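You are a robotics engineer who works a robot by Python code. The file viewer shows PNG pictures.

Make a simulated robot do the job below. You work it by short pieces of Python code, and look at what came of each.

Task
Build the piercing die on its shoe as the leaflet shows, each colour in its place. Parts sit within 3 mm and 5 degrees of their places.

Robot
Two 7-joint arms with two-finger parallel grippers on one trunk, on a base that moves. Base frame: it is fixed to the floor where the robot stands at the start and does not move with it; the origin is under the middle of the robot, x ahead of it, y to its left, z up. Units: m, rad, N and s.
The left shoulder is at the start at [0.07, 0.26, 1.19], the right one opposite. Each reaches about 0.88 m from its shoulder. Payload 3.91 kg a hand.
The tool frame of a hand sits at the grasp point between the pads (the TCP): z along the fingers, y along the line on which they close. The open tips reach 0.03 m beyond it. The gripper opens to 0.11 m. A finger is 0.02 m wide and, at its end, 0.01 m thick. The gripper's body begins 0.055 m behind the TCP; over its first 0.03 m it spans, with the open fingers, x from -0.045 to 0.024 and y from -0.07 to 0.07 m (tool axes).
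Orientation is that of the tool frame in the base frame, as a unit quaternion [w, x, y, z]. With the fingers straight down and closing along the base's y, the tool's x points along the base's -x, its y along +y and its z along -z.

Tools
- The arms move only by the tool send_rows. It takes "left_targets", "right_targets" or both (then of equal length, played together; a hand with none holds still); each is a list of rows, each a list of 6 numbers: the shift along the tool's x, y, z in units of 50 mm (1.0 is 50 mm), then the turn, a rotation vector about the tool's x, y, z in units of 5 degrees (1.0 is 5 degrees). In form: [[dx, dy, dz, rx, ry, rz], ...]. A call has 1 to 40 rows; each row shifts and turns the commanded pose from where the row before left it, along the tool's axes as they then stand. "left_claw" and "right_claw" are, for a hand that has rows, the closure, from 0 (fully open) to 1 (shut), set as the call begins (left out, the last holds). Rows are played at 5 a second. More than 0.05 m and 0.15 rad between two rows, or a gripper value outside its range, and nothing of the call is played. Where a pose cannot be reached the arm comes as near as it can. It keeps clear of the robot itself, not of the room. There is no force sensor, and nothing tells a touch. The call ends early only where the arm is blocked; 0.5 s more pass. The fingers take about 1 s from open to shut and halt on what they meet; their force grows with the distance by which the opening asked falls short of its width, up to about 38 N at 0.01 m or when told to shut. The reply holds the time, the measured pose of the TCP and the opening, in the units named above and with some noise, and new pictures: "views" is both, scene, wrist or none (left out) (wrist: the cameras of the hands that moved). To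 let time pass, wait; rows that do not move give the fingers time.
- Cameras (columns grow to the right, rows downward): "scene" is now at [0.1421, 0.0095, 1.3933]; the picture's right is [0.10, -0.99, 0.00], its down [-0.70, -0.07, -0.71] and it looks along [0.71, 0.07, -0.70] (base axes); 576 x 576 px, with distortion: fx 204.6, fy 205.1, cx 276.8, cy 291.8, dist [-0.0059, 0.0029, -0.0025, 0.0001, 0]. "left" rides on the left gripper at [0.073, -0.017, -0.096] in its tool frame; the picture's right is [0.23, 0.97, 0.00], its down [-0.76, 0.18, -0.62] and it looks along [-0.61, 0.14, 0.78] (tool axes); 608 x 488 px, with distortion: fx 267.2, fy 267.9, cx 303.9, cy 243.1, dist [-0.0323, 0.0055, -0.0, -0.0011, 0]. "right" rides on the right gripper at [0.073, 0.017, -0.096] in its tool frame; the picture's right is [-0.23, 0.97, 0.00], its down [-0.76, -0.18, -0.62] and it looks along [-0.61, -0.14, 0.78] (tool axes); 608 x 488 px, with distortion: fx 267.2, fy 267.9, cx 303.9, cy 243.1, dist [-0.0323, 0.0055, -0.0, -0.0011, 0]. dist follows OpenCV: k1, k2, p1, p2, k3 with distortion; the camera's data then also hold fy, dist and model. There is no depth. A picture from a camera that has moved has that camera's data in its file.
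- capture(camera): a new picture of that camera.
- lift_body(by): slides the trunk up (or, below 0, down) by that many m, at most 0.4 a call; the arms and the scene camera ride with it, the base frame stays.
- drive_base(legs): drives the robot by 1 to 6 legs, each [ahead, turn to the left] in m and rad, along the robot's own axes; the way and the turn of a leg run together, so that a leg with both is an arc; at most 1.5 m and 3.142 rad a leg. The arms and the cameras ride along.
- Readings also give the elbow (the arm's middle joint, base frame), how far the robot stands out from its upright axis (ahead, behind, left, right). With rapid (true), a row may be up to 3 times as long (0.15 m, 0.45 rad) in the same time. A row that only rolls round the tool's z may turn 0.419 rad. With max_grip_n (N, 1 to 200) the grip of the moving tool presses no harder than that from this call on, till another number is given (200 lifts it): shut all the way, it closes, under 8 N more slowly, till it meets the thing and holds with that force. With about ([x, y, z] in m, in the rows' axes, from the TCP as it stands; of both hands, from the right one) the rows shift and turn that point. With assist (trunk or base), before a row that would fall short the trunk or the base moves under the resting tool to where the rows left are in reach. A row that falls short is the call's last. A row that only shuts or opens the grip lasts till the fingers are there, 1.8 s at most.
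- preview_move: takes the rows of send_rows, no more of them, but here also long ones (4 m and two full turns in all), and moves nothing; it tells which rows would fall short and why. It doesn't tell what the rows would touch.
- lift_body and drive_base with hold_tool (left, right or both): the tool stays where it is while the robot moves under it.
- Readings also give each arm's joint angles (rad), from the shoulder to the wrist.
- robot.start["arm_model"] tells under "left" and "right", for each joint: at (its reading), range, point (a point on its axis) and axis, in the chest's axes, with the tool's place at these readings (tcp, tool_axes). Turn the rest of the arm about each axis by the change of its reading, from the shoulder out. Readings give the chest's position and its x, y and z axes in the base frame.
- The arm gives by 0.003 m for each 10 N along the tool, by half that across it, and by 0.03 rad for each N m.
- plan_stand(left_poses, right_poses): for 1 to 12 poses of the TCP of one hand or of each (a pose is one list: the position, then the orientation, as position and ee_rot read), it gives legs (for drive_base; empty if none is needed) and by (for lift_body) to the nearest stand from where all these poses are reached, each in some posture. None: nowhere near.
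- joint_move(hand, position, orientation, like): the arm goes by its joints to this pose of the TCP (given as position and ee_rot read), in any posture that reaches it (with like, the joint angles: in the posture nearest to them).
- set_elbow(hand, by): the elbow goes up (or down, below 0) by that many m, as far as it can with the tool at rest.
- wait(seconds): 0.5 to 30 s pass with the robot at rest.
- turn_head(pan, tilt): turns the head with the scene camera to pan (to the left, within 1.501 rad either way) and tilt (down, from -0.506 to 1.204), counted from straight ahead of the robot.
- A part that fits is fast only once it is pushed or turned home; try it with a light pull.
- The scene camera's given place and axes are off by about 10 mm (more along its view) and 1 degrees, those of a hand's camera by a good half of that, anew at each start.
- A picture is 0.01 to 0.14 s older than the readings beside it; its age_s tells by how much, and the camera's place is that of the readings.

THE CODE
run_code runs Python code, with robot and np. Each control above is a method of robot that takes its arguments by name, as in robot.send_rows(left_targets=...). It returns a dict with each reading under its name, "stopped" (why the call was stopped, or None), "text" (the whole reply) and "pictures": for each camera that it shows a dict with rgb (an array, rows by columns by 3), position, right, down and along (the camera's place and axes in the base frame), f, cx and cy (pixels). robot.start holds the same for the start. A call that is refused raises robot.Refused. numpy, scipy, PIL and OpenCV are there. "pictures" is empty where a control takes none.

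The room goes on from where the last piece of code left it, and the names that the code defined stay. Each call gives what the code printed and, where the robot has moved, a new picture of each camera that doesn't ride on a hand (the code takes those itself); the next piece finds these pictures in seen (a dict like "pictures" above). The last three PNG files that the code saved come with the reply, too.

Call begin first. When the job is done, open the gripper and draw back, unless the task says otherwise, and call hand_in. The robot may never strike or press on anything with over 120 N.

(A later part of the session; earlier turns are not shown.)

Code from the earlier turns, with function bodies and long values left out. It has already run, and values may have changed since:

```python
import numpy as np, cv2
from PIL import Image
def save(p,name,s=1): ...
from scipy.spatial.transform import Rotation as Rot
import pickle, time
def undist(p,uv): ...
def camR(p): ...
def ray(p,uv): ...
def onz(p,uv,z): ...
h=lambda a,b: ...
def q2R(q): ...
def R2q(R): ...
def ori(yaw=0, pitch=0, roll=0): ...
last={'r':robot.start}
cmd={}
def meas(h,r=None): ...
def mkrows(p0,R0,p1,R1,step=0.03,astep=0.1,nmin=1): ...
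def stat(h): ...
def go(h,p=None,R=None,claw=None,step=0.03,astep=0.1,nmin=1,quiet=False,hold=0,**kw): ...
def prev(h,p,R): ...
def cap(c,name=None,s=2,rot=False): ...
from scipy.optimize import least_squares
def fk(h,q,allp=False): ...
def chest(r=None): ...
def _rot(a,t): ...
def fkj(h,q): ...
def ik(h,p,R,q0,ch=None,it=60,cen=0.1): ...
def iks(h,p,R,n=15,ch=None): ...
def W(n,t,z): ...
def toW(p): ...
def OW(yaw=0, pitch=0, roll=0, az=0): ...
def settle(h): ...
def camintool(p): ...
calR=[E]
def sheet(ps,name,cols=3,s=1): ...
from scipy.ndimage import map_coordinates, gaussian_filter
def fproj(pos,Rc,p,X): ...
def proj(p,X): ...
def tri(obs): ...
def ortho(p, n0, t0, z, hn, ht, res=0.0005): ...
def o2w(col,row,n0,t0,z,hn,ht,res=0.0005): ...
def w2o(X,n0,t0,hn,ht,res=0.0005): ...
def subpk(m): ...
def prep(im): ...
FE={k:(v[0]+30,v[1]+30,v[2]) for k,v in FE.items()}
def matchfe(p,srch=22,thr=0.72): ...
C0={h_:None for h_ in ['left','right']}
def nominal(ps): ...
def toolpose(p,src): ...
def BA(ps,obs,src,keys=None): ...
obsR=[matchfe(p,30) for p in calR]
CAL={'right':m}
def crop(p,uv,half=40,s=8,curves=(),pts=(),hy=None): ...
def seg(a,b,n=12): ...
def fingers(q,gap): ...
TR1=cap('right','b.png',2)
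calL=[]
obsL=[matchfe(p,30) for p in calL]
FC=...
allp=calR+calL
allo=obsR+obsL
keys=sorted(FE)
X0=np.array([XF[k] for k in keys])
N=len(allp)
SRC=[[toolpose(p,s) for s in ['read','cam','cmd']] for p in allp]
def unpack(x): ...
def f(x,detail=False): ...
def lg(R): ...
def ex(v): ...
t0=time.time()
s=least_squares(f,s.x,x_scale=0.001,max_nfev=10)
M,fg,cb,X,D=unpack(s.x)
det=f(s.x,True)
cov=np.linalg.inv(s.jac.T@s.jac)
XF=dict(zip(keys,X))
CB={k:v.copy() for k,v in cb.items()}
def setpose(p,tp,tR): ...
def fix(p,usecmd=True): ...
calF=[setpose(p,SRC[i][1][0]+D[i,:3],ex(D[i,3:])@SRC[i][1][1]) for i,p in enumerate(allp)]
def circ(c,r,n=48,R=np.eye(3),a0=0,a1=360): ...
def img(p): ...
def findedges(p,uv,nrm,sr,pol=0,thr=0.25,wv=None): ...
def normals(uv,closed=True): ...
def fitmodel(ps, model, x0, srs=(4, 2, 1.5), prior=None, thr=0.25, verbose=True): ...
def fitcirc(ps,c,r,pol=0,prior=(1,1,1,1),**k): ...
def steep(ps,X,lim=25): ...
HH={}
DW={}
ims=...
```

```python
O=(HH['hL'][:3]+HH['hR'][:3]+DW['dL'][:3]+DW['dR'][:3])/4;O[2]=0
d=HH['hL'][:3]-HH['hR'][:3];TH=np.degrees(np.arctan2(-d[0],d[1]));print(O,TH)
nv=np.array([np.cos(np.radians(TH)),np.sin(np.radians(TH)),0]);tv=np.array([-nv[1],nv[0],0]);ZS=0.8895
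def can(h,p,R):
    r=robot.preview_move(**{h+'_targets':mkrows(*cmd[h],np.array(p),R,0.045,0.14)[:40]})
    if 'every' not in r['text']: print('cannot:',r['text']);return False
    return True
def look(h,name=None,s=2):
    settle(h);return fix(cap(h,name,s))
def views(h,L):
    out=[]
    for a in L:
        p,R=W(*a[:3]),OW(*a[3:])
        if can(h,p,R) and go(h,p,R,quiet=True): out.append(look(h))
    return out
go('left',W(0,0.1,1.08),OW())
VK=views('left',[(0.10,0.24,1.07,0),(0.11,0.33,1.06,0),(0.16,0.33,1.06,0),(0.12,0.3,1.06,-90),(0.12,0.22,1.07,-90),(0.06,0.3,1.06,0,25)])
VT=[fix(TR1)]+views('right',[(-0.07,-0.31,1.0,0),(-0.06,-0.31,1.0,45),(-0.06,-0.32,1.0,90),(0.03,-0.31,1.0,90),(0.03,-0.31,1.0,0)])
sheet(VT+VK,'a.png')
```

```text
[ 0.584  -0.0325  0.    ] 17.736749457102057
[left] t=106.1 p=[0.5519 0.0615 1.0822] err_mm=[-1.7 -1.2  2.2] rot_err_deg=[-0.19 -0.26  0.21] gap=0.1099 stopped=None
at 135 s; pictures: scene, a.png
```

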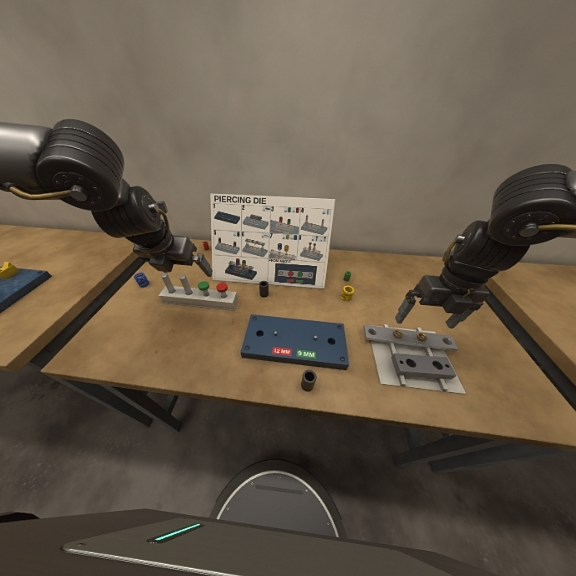

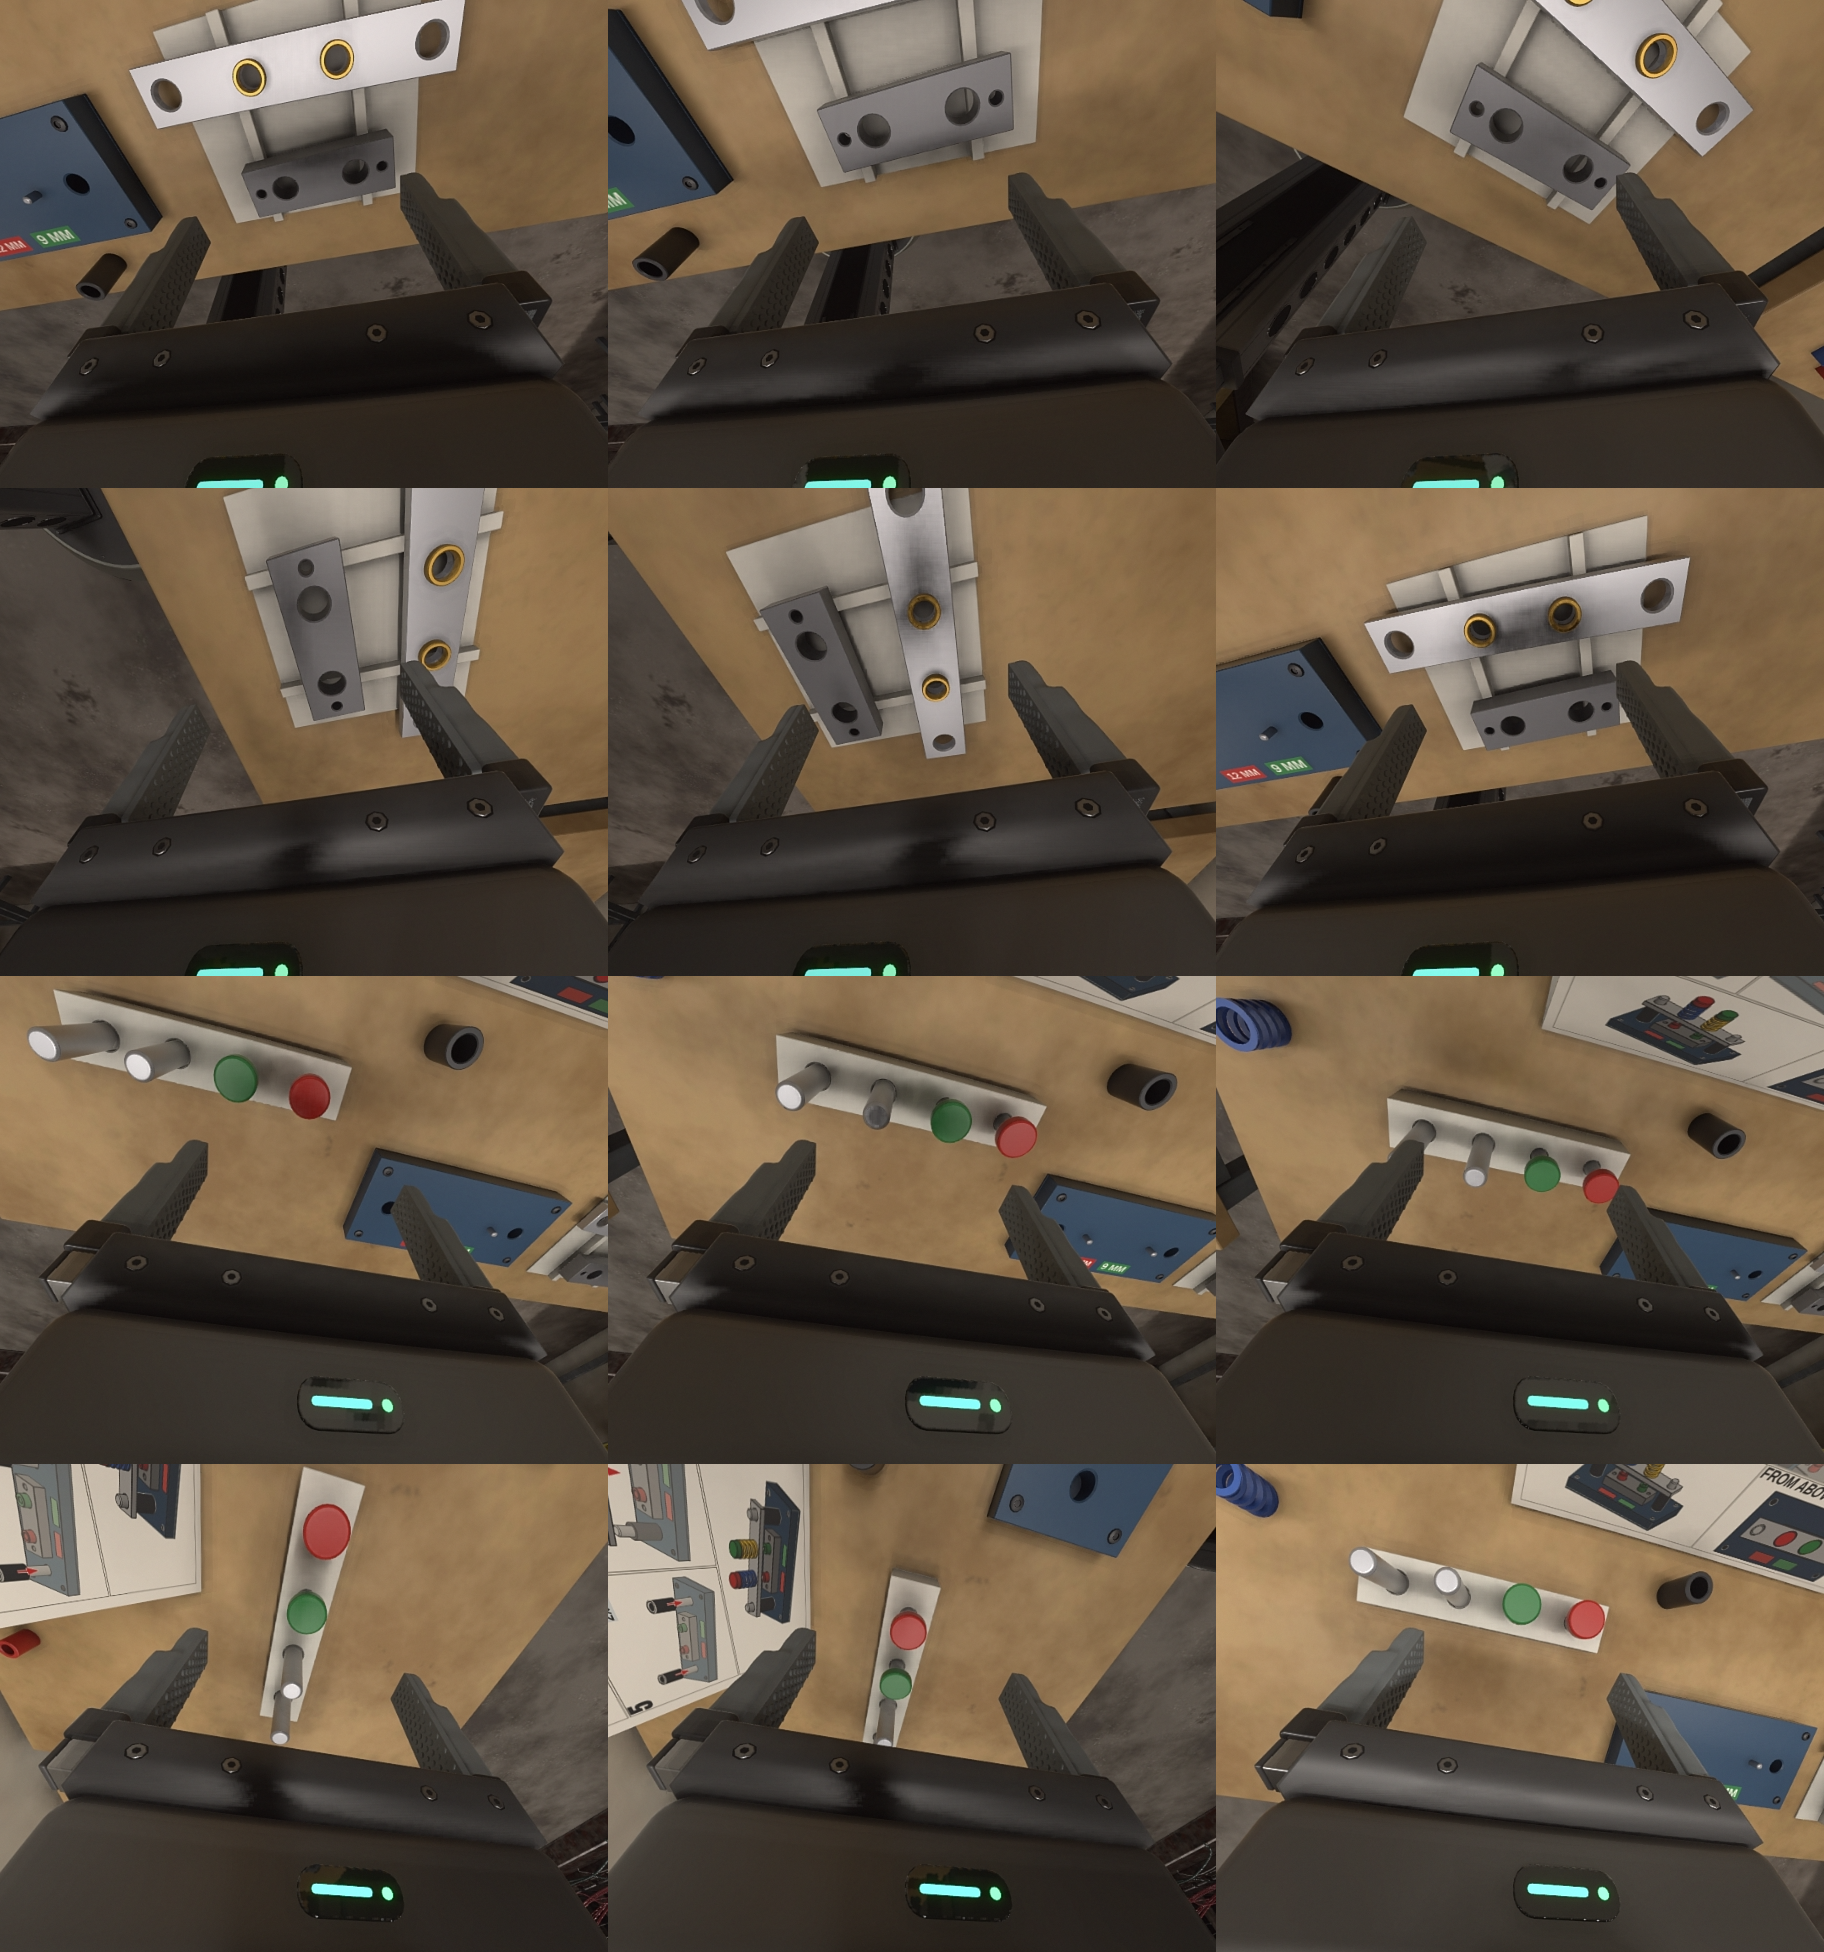

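```python
V=VT+VK
def S(i,x,y): return (V[i],np.array([x-608*(i%3),y-488*(i//3)],float))
def T(name,*obs):
    X,e=tri([S(*o) for o in obs]);print(name,(toW(X)*1000).round(1),np.abs(e).max());return X
P={}
P['bl_s1']=T('blk small L',(0,261,193),(1,844,139),(2,1476,108),(3,306,568))
P['bl_b1']=T('blk big L',(0,285,187),(1,874,130),(2,1506,125),(3,314,603))
P['bl_b2']=T('blk big R',(0,355,171),(1,962,106),(2,1577,168),(3,332,682))
P['bl_s2']=T('blk small R',(0,382,165),(1,996,97),(2,1600,183),(3,337,706))
T('blk corner top nl',(1,843,172),(2,1450,113),(3,267,561));T('blk corner top fl',(1,818,110),(2,1478,64),(3,339,538))
P['st_1']=T('st L',(0,166,95),(5,1399,644),(4,905,497));P['st_2']=T('st bush L',(0,249,77),(5,1479,631),(4,924,612),(3,445,565))
P['st_3']=T('st bush R',(0,337,59),(5,1565,613),(4,935,688),(2,1657,56));P['st_4']=T('st R',(0,432,39),(5,1657,595),(4,943,742),(2,1712,118))
T('tray corner',(0,236,222),(1,821,186),(2,1404,117),(3,223,497))
P['p1']=T('pillar1',(6,43,1044),(7,789,1096),(9,280,1738),(11,1362,1560));P['p2']=T('pillar2',(6,138,1066),(7,876,1115),(8,1475,1177),(9,291,1691),(11,1446,1580))
P['pg']=T('green',(6,235,1079),(7,951,1122),(8,1542,1175),(9,306,1614),(11,1521,1603));P['pr']=T('red',(6,309,1097),(7,1016,1138),(9,326,1531),(11,1586,1619))
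T('rack corner',(6,351,1068),(7,1046,1106),(9,304,1468),(11,1608,1607))
P['k2']=T('black2',(6,463,1047),(7,1157,1090),(8,1729,1143),(11,1698,1587))
P['k1']=T('black1',(0,92,289),(1,652,266));T('redbtn',(9,12,1647),(9,12,1647.1)) if 0 else None
FT={}
for k,r_,pol,ps in [('bl_s1',.005,1,VT),('bl_b1',.011,1,VT),('bl_b2',.011,1,VT),('bl_s2',.005,1,VT),('st_1',.0115,1,VT),('st_4',.0115,1,VT),('st_2',.011,[-1,-.3,1.3],VT),('st_3',.011,[-1,-.3,1.3],VT),('p1',.007,-1,VK),('p2',.007,-1,VK),('pg',.016,0,VK),('pr',.016,0,VK)]:
    print(k,end='');FT[k]=fitcirc(ps,P[k],r_,pol,srs=(3,2,1.5))
sheet([crop(p,proj(p,(P['bl_b1']+P['bl_b2'])/2),110,4,[circ(FT[k][:3],FT[k][3],24) for k in FT if k[:2]=='bl'],hy=75) for p in VT[1:3]]+[crop(p,proj(p,(P['st_2']+P['st_3'])/2),110,4,[circ(FT[k][:3],FT[k][3],24) for k in FT if k[:2]=='st'],hy=75) for p in [VT[0],VT[5]]],'a.png',2)
```

```text
blk small L [ -43.6 -268.9  895.3] 0.9
blk big L [ -42.9 -291.8  893.5] 1.1
blk big R [ -40.6 -356.   893.7] 1.4
blk small R [ -39.8 -379.3  895.3] 0.8
blk corner top nl [ -64.8 -257.5  891.6] 12.1
blk corner top fl [ -20.6 -258.2  894.6] 1.7
st L [  49.7 -222.2  889.7] 1.4
st bush L [  47.1 -287.7  892.2] 0.8
st bush R [  44.8 -352.4  889.9] 1.3
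st R [  42.4 -420.   884.7] 1.1
tray corner [ -89.4 -220.   860.5] 0.8
pillar1 [119.8 419.6 969.4] 0.6
pillar2 [119.9 360.3 969.2] 1.2
green [120.1 300.7 941.9] 1.1
red [120.  240.7 941.3] 0.9
rack corner [143.5 207.1 900.5] 1.1
black2 [182.5 121.2 911.2] 0.9
black1 [-114.5  -38.1  906.3] 0.3
bl_s1   n 256 med 0.51 circle [ -43.8  -269.03  894.62] dia 9.94
bl_b1   n 246 med 0.37 circle [ -42.79 -291.76  894.67] dia 23.33
bl_b2   n 268 med 0.36 circle [ -40.41 -355.89  894.86] dia 23.06
bl_s2   n 278 med 0.32 circle [ -39.79 -378.87  894.86] dia 8.61
st_1   n 136 med 0.32 circle [  49.4  -220.49  887.14] dia 23.35
st_4   n 199 med 0.26 circle [  41.97 -418.87  886.8 ] dia 23.49
st_2   n 189 med 0.35 circle [  46.84 -287.74  892.69] dia 24.04
st_3   n 216 med 0.32 circle [  44.67 -351.7   892.19] dia 24.13
p1   n 191 med 0.26 circle [119.34 419.82 969.43] dia 15.55
p2   n 248 med 0.29 circle [119.31 360.6  968.93] dia 15.6
pg   n 237 med 0.29 circle [119.5  300.55 942.07] dia 33.99
pr   n 234 med 0.3 circle [119.7  241.01 942.71] dia 33.52
at 135 s; pictures: a.png
```

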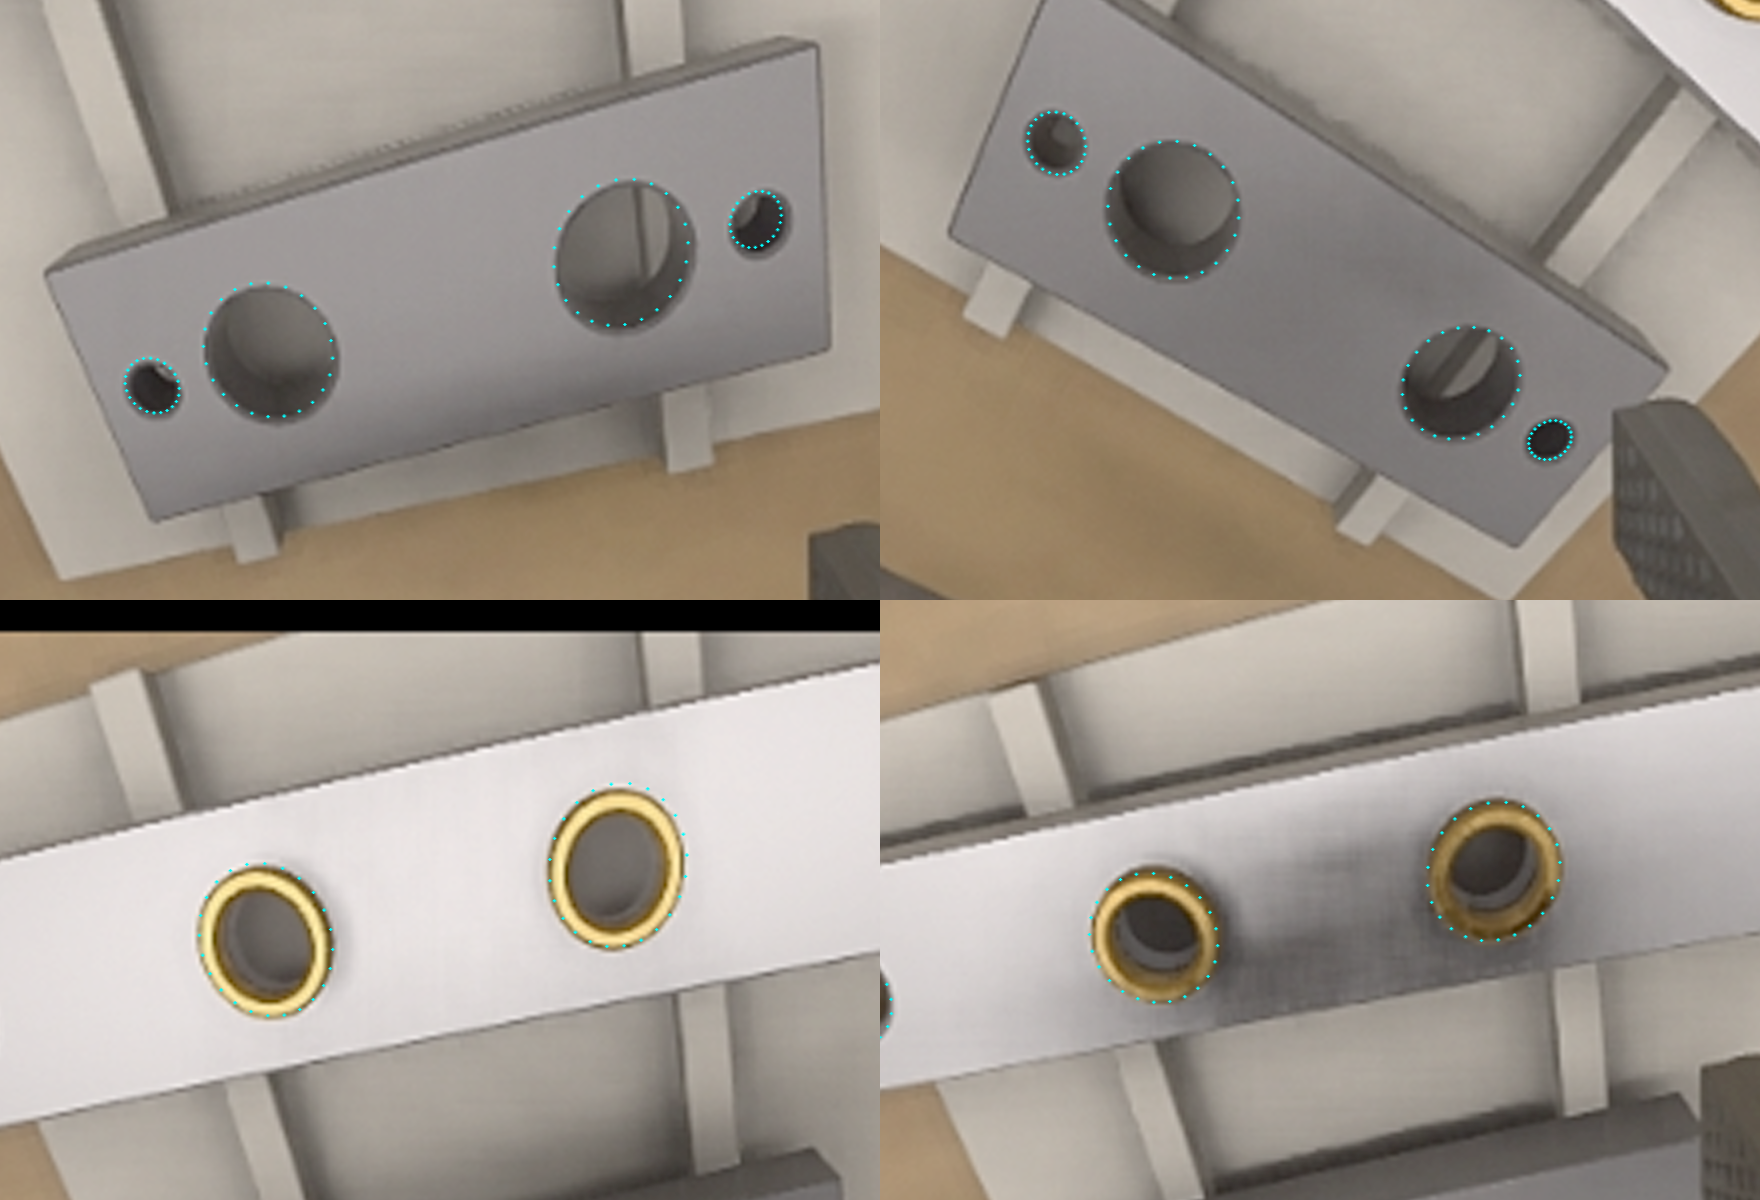

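```python
def frame(n,t,z,yaw): return W(n,t,z),Rot.from_euler('z',TH+np.degrees(yaw),degrees=True).as_matrix()
def rect(c,R,a,b,dz=0,n=20):
    K=[c+R@np.array(v) for v in [(a,b,dz),(a,-b,dz),(-a,-b,dz),(-a,b,dz)]]
    return [seg(K[i]*0.95+K[(i+1)%4]*0.05,K[i]*0.05+K[(i+1)%4]*0.95,n) for i in range(4)]
def boxmodel(x,p):
    c,R=frame(*x[:4]);top=rect(c,R,x[4],x[5]);return [(e,False,0) for e in top]
xb=fitmodel(VT,boxmodel,[-0.0417,-0.3239,0.8947,0.036,0.022,0.066],srs=(3,2,1.5));print(xb*1000)
xs=fitmodel(VT,boxmodel,[0.0457,-0.3197,0.887,-0.037,0.022,0.12],srs=(4,2,1.5));print(xs*1000)
c,R=frame(*xb[:4]);c2,R2=frame(*xs[:4])
sheet([crop(VT[5],proj(VT[5],c),100,5,rect(c,R,xb[4],xb[5])+rect(c,R,xb[4],xb[5],-0.02)[:1],hy=60),crop(VT[4],proj(VT[4],c),100,5,rect(c,R,xb[4],xb[5])+rect(c,R,xb[4],xb[5],-0.02)[:1],hy=60),
 crop(VT[3],(420,80),100,5,rect(c2,R2,xs[4],xs[5])+rect(c2,R2,xs[4],xs[5],-0.012)[2:3],hy=60),crop(VT[2],(440,80),100,5,rect(c2,R2,xs[4],xs[5])+rect(c2,R2,xs[4],xs[5],-0.012)[2:3],hy=60)],'a.png',2)
print('shoe bottom corner',toW(tri([(VT[0],[161.5,217]),(VT[1],[733-608,181])])[0]))
```

```text
n 414 med 0.29 [ -42.4019 -324.0888  894.4362   35.8662   23.6669   66.4858]
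   n 291 med 0.26 [  45.3988 -319.6508  886.0716  -33.9797   21.2669  118.8794]
shoe bottom corner [-0.0684 -0.132   0.8519]
at 135 s; pictures: a.png
```

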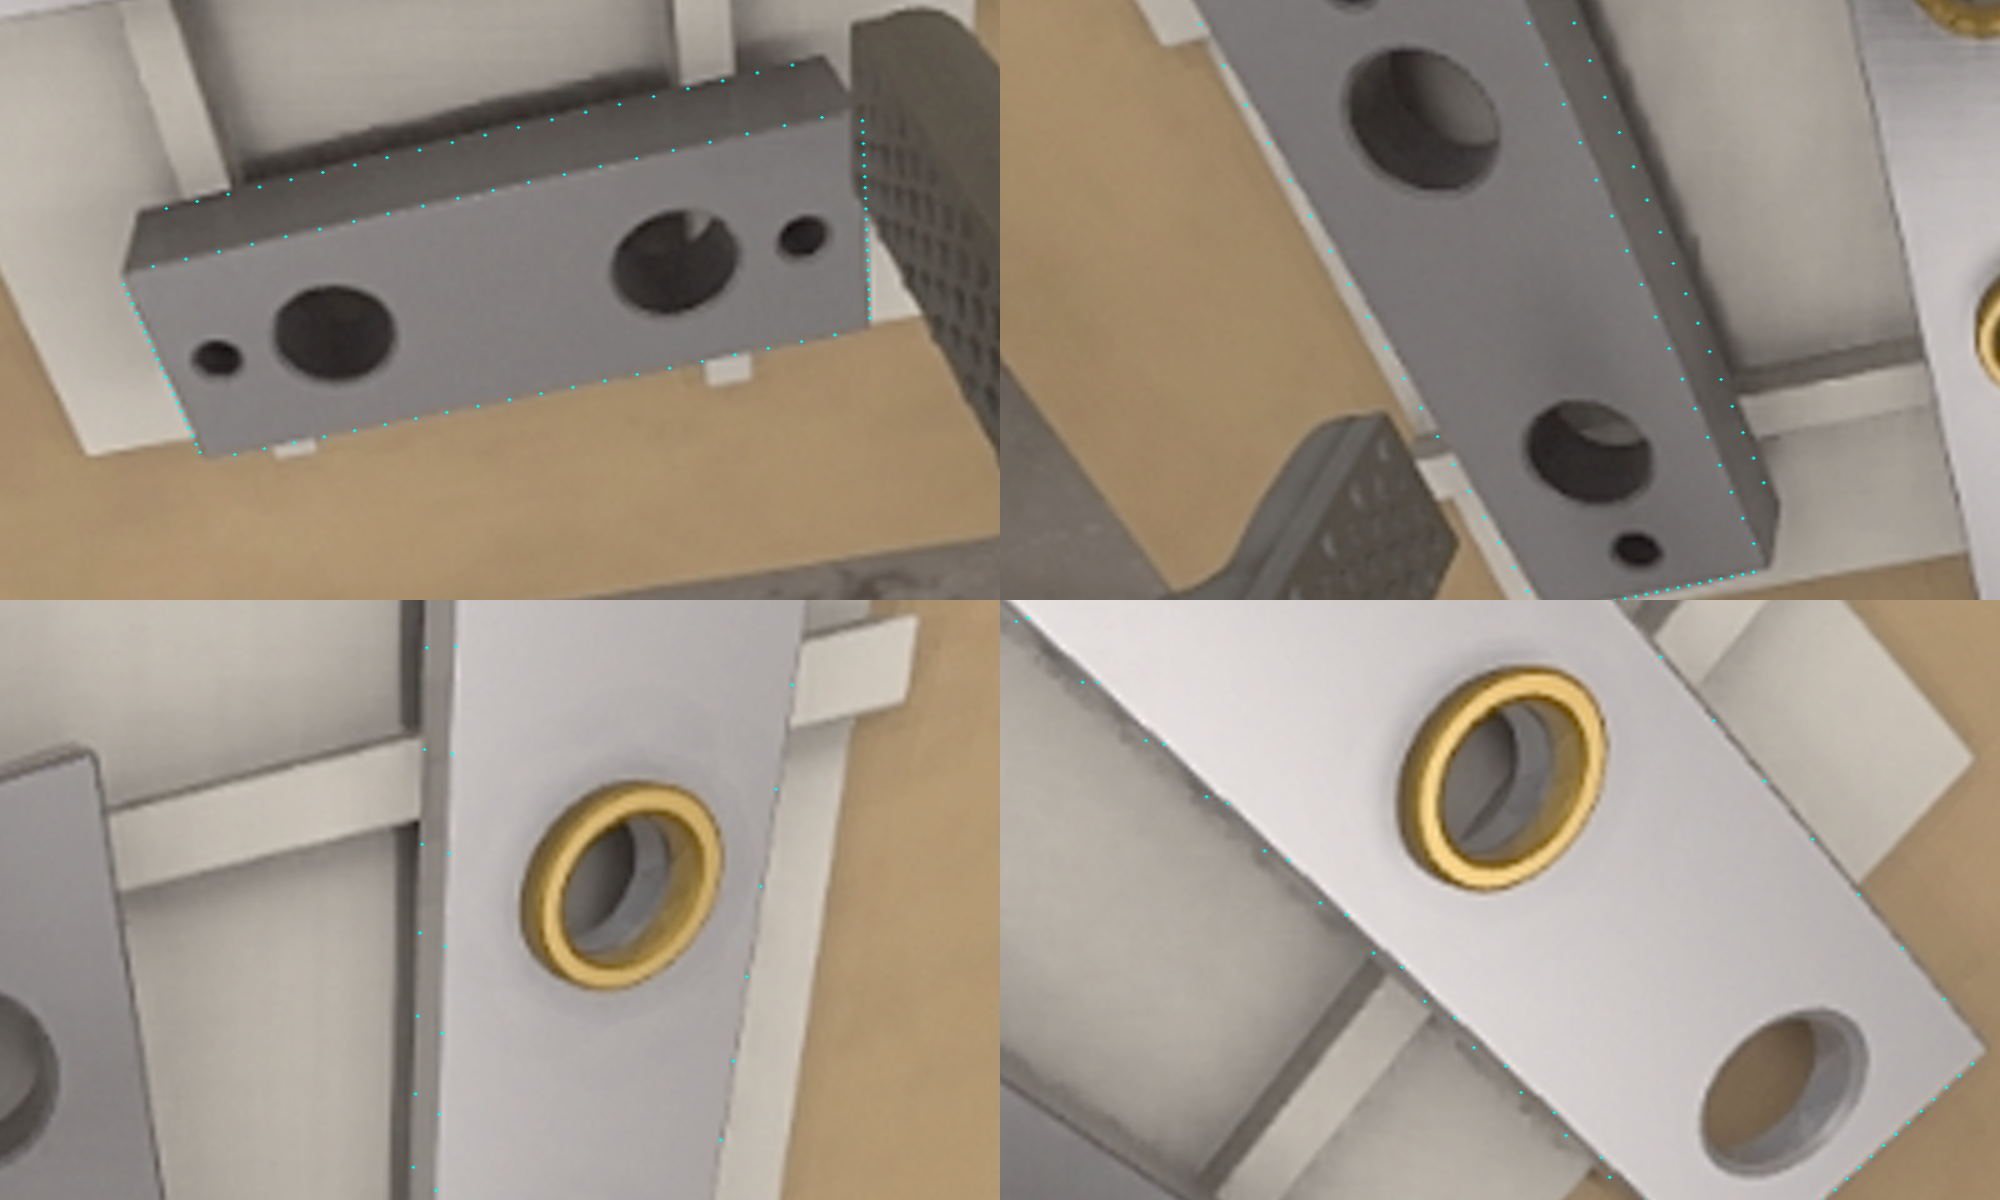

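```python
cl=lambda gap:float(1-gap/0.11)
go('left',W(0.0,0.3,1.1),OW(),quiet=True)
ybl=90+np.degrees(xb[3])
go('right',W(xb[0],xb[1],1.0),OW(ybl),claw=cl(0.07))
go('right',W(xb[0],xb[1],0.945))
G=look('right')
xb2=fitmodel([G],lambda x,p:boxmodel(np.r_[x[0],x[1],xb[2],x[2],xb[4:]],p)[0:4:2]+[(circ(frame(x[0],x[1],xb[2],x[2])[0]+frame(0,0,0,x[2])[1]@[0,s_*0.032,0],0.0117),True,1) for s_ in(1,-1)],xb[[0,1,3]],srs=(4,2,1.5));print(xb2*1000)
c,R=frame(xb2[0],xb2[1],xb[2],xb2[2])
Image.fromarray(crop(G,(304,170),304,2.5,rect(c,R,xb[4],xb[5])+[circ(c+R@[0,s_*0.032,0],0.0117) for s_ in(1,-1)],hy=170)).save('a.png')
```

```text
[right] t=140.3 p=[ 0.6403 -0.3548  1.0011] err_mm=[-2.1 -0.7  1.1] rot_err_deg=[-0.2  -0.28  0.16] gap=0.07 stopped=None
[right] t=141.2 p=[ 0.6429 -0.354   0.9443] err_mm=[ 0.5  0.1 -0.7] rot_err_deg=[-0.2  -0.28 -0.  ] gap=0.07 stopped=None
   n 115 med 0.39 [ -41.8892 -324.7956   33.8802]
at 142 s; pictures: scene, a.png
```

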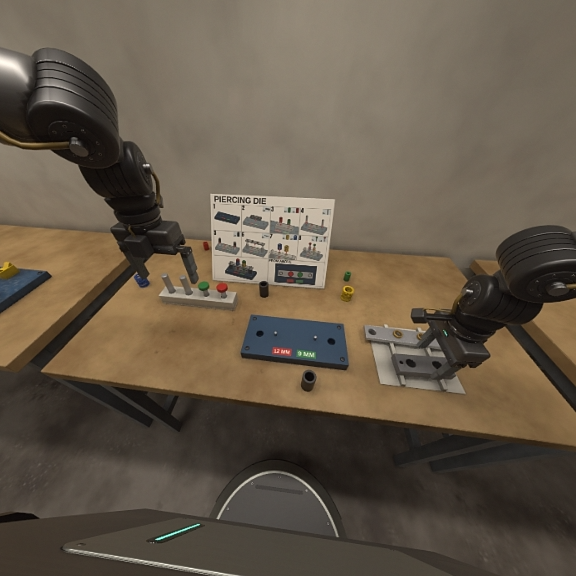

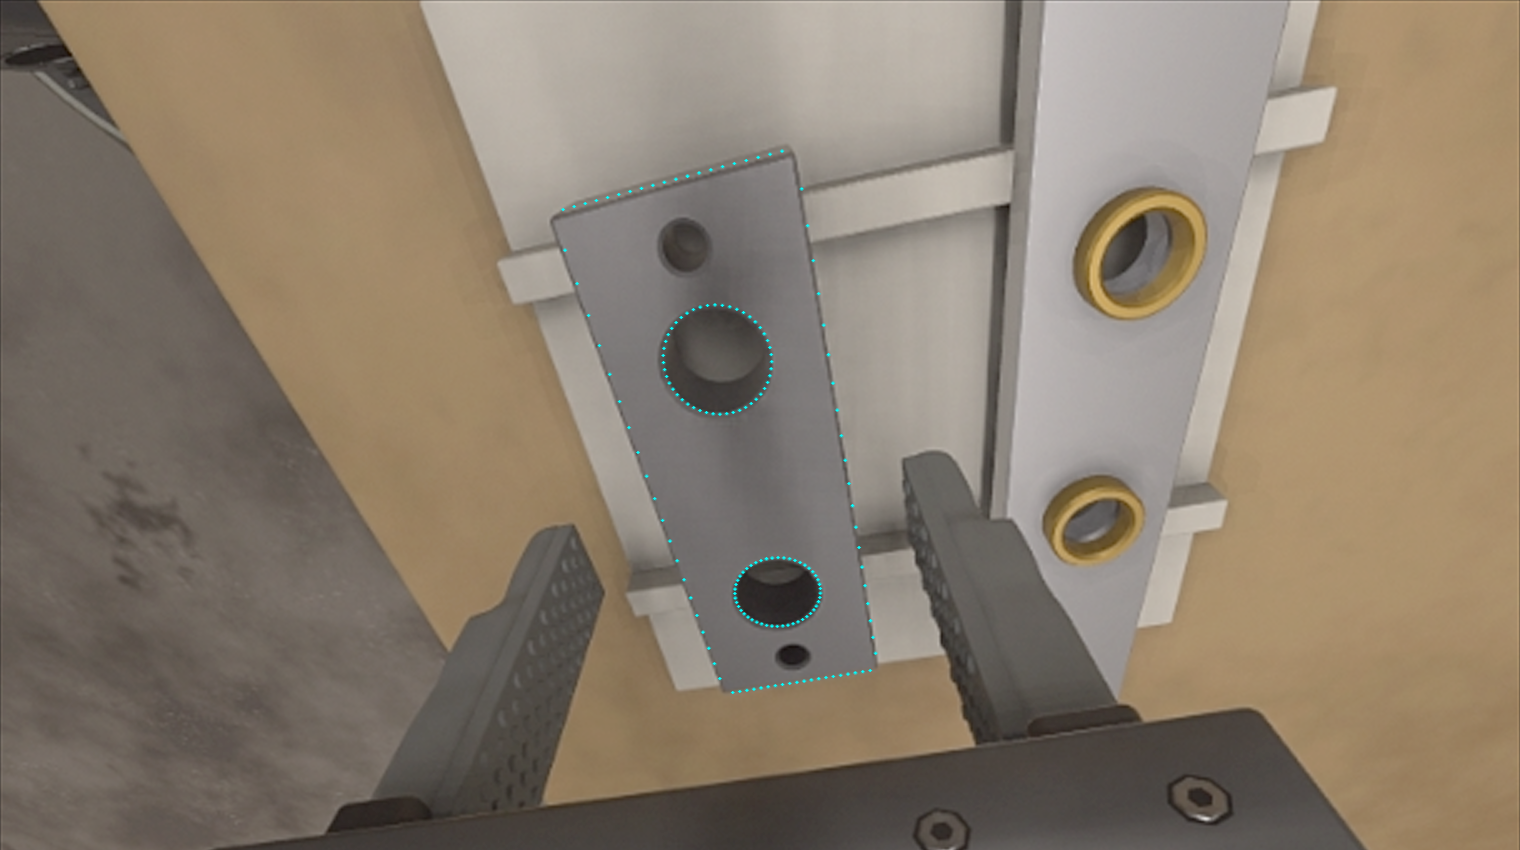

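```python
def grip(h,claw,n=None,rows=1):
    a={h+'_targets':[[0.]*6]*rows,h+'_claw':claw}
    if n: a['max_grip_n']=n
    last['r']=robot.send_rows(**a);stat(h)
go('right',W(-0.0421,-0.3245,0.9075),step=0.01)
grip('right',1.0)
G1=look('right')
go('right',W(-0.0421,-0.3245,0.955),step=0.01)
G2=look('right')
sheet([G1['rgb'][:320],G2['rgb'][:320]],'a.png',1,2.5)
```

```text
[right] t=142.9 p=[ 0.6436 -0.3545  0.9065] err_mm=[ 0.8 -0.1 -1. ] rot_err_deg=[-0.13 -0.19 -0.  ] gap=0.07 stopped=None
[right] t=144.2 p=[ 0.6431 -0.3542  0.9065] err_mm=[ 0.3  0.2 -1. ] rot_err_deg=[-0.36 -0.31 -0.  ] gap=0.0479 stopped=None
[right] t=146.1 p=[ 0.6423 -0.3576  0.9555] err_mm=[-0.5 -3.2  0.5] rot_err_deg=[-0.32 -0.06 -0.09] gap=0.0479 stopped=None
at 147 s; pictures: scene, a.png
```

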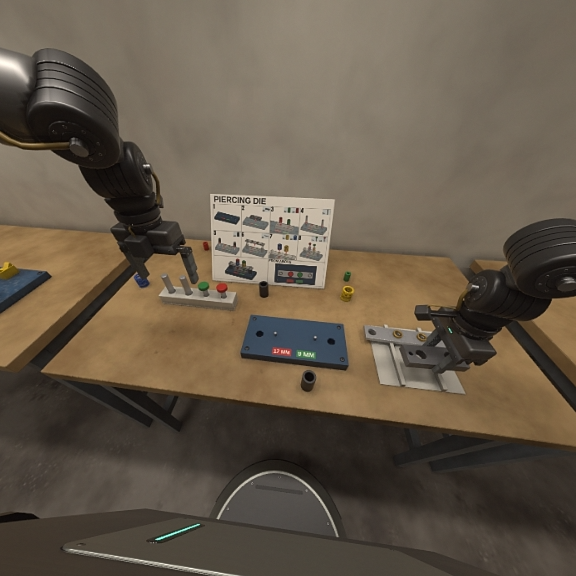

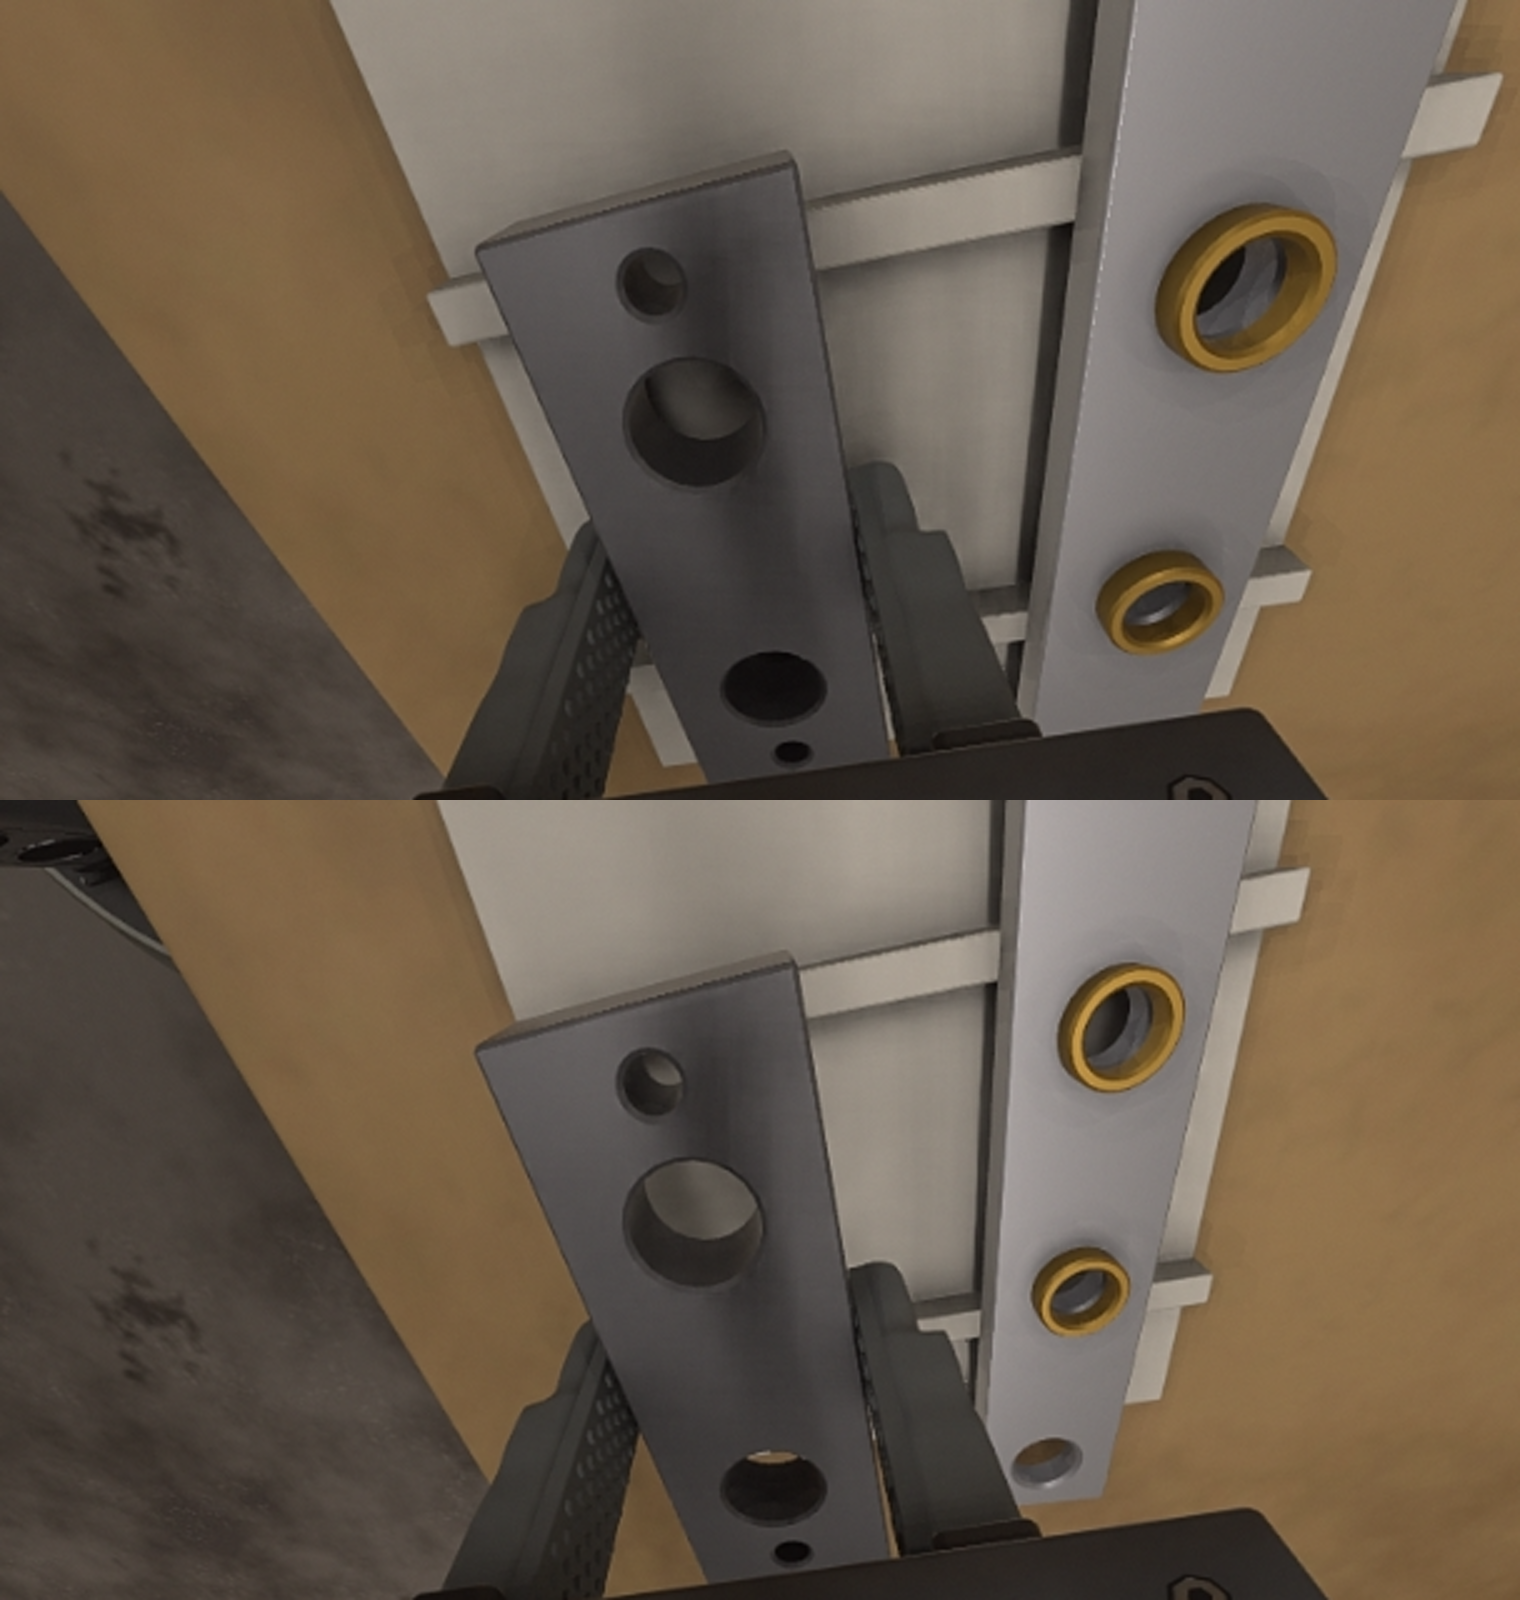

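```python
RS=lambda:Rot.from_euler('z',TH,degrees=True).as_matrix()
WV_SHOE=[0.7,0.1,-0.6]
def edgeset(c,R,a,b,n=30):
    out=[]
    for e in rect(c,R,a,b,0,n): out.append(e)
    return out
def signed(e,c,p,wv):
    uv=proj(p,e);nr=normals(uv,False);sg=np.sign(((uv-proj(p,c))*nr).sum());return (e,False,sg*np.array(wv))
def shoe_m(x,p):
    c=W(x[0],x[1],ZS);return [signed(e,c,p,WV_SHOE) for e in edgeset(c,RS(),x[2],x[3])]
xsh=fitmodel(calF,shoe_m,[0,0,0.065,0.14],srs=(3,1.5));print(xsh*1000)
def lab_m(wv):
    def m(x,p):
        c=W(x[0],x[1],x[4]);return [signed(e,c,p,wv) for e in edgeset(c,RS(),x[2],x[3],12)]
    return m
WV_R=[-0.6,0.2,0.4];WV_G=[0.2,-0.7,0.6]
xlr=fitmodel(calF,lab_m(WV_R),[-0.048,0.032,0.01,0.025,ZS],srs=(2,1.5));print(xlr*1000)
xlg=fitmodel(calF,lab_m(WV_G),[-0.048,-0.032,0.01,0.025,ZS],srs=(2,1.5));print(xlg*1000)
def toolpic(p): return setpose(p,np.zeros(3),np.eye(3))
def blk_m(x,p):
    R=ex(x[3:6])@np.array([[0,1,0],[1,0,0],[0,0,-1.]]);c=x[:3]
    return [(e,False,0) for e in rect(c,R,0.024,0.0665)[1:4:2]][:0]+[(rect(c,R,0.0238,0.0665)[i],False,0) for i in (0,2)]+[(circ(c+R@[0,s_*0.032,0],x[6]),True,1) for s_ in(1,-1)]+[(circ(c+R@[0,s_*0.055,0],x[7],24),True,1) for s_ in(1,-1)]
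tp_=[toolpic(G2)]
xh=fitmodel(tp_,blk_m,[0,0,0.0125,0,0,0,0.012,0.0055],srs=(2,1.5,1),prior=[.002,.002,.001,.01,.01,.01,.001,.001],thr=0.12);print(xh[:3]*1000,np.degrees(xh[3:6]),xh[6:]*2000)
Image.fromarray(crop(tp_[0],(290,170),130,4,[i[0] for i in blk_m(xh,None)],hy=150)).save('a.png')
go('right',W(0,-0.15,0.965),OW(90),step=0.02)
go('right',W(0,0,0.965),OW(90),step=0.02)
go('right',W(0,0,0.945),step=0.01)
G3=look('right','b.png')
```

```text
n 2114 med 0.28 [  0.2072  -0.1332  64.505  139.124 ]
   n 1040 med 0.08 [-47.8474  31.8586  10.1205  25.0738 889.6942]
   n 1040 med 0.11 [-47.8634 -31.9636  10.086   25.0336 889.7272]
   n 152 med 0.17 [ 0.377  -0.0435 10.6934] [-1.155   0.8309  0.1047] [24.2505 10.3884]
[right] t=149.5 p=[ 0.628  -0.1761  0.9634] err_mm=[-1.7 -0.7 -1.6] rot_err_deg=[ 0.25 -0.04 -0.17] gap=0.0479 stopped=None
[right] t=151.7 p=[ 0.5834 -0.0325  0.9627] err_mm=[-0.6  0.  -2.3] rot_err_deg=[ 0.09 -0.07 -0.17] gap=0.0479 stopped=None
[right] t=152.8 p=[ 0.5848 -0.0328  0.9444] err_mm=[ 0.8 -0.3 -0.6] rot_err_deg=[ 0.09 -0.07 -0.17] gap=0.0479 stopped=None
at 153 s; pictures: scene, a.png, b.png
```

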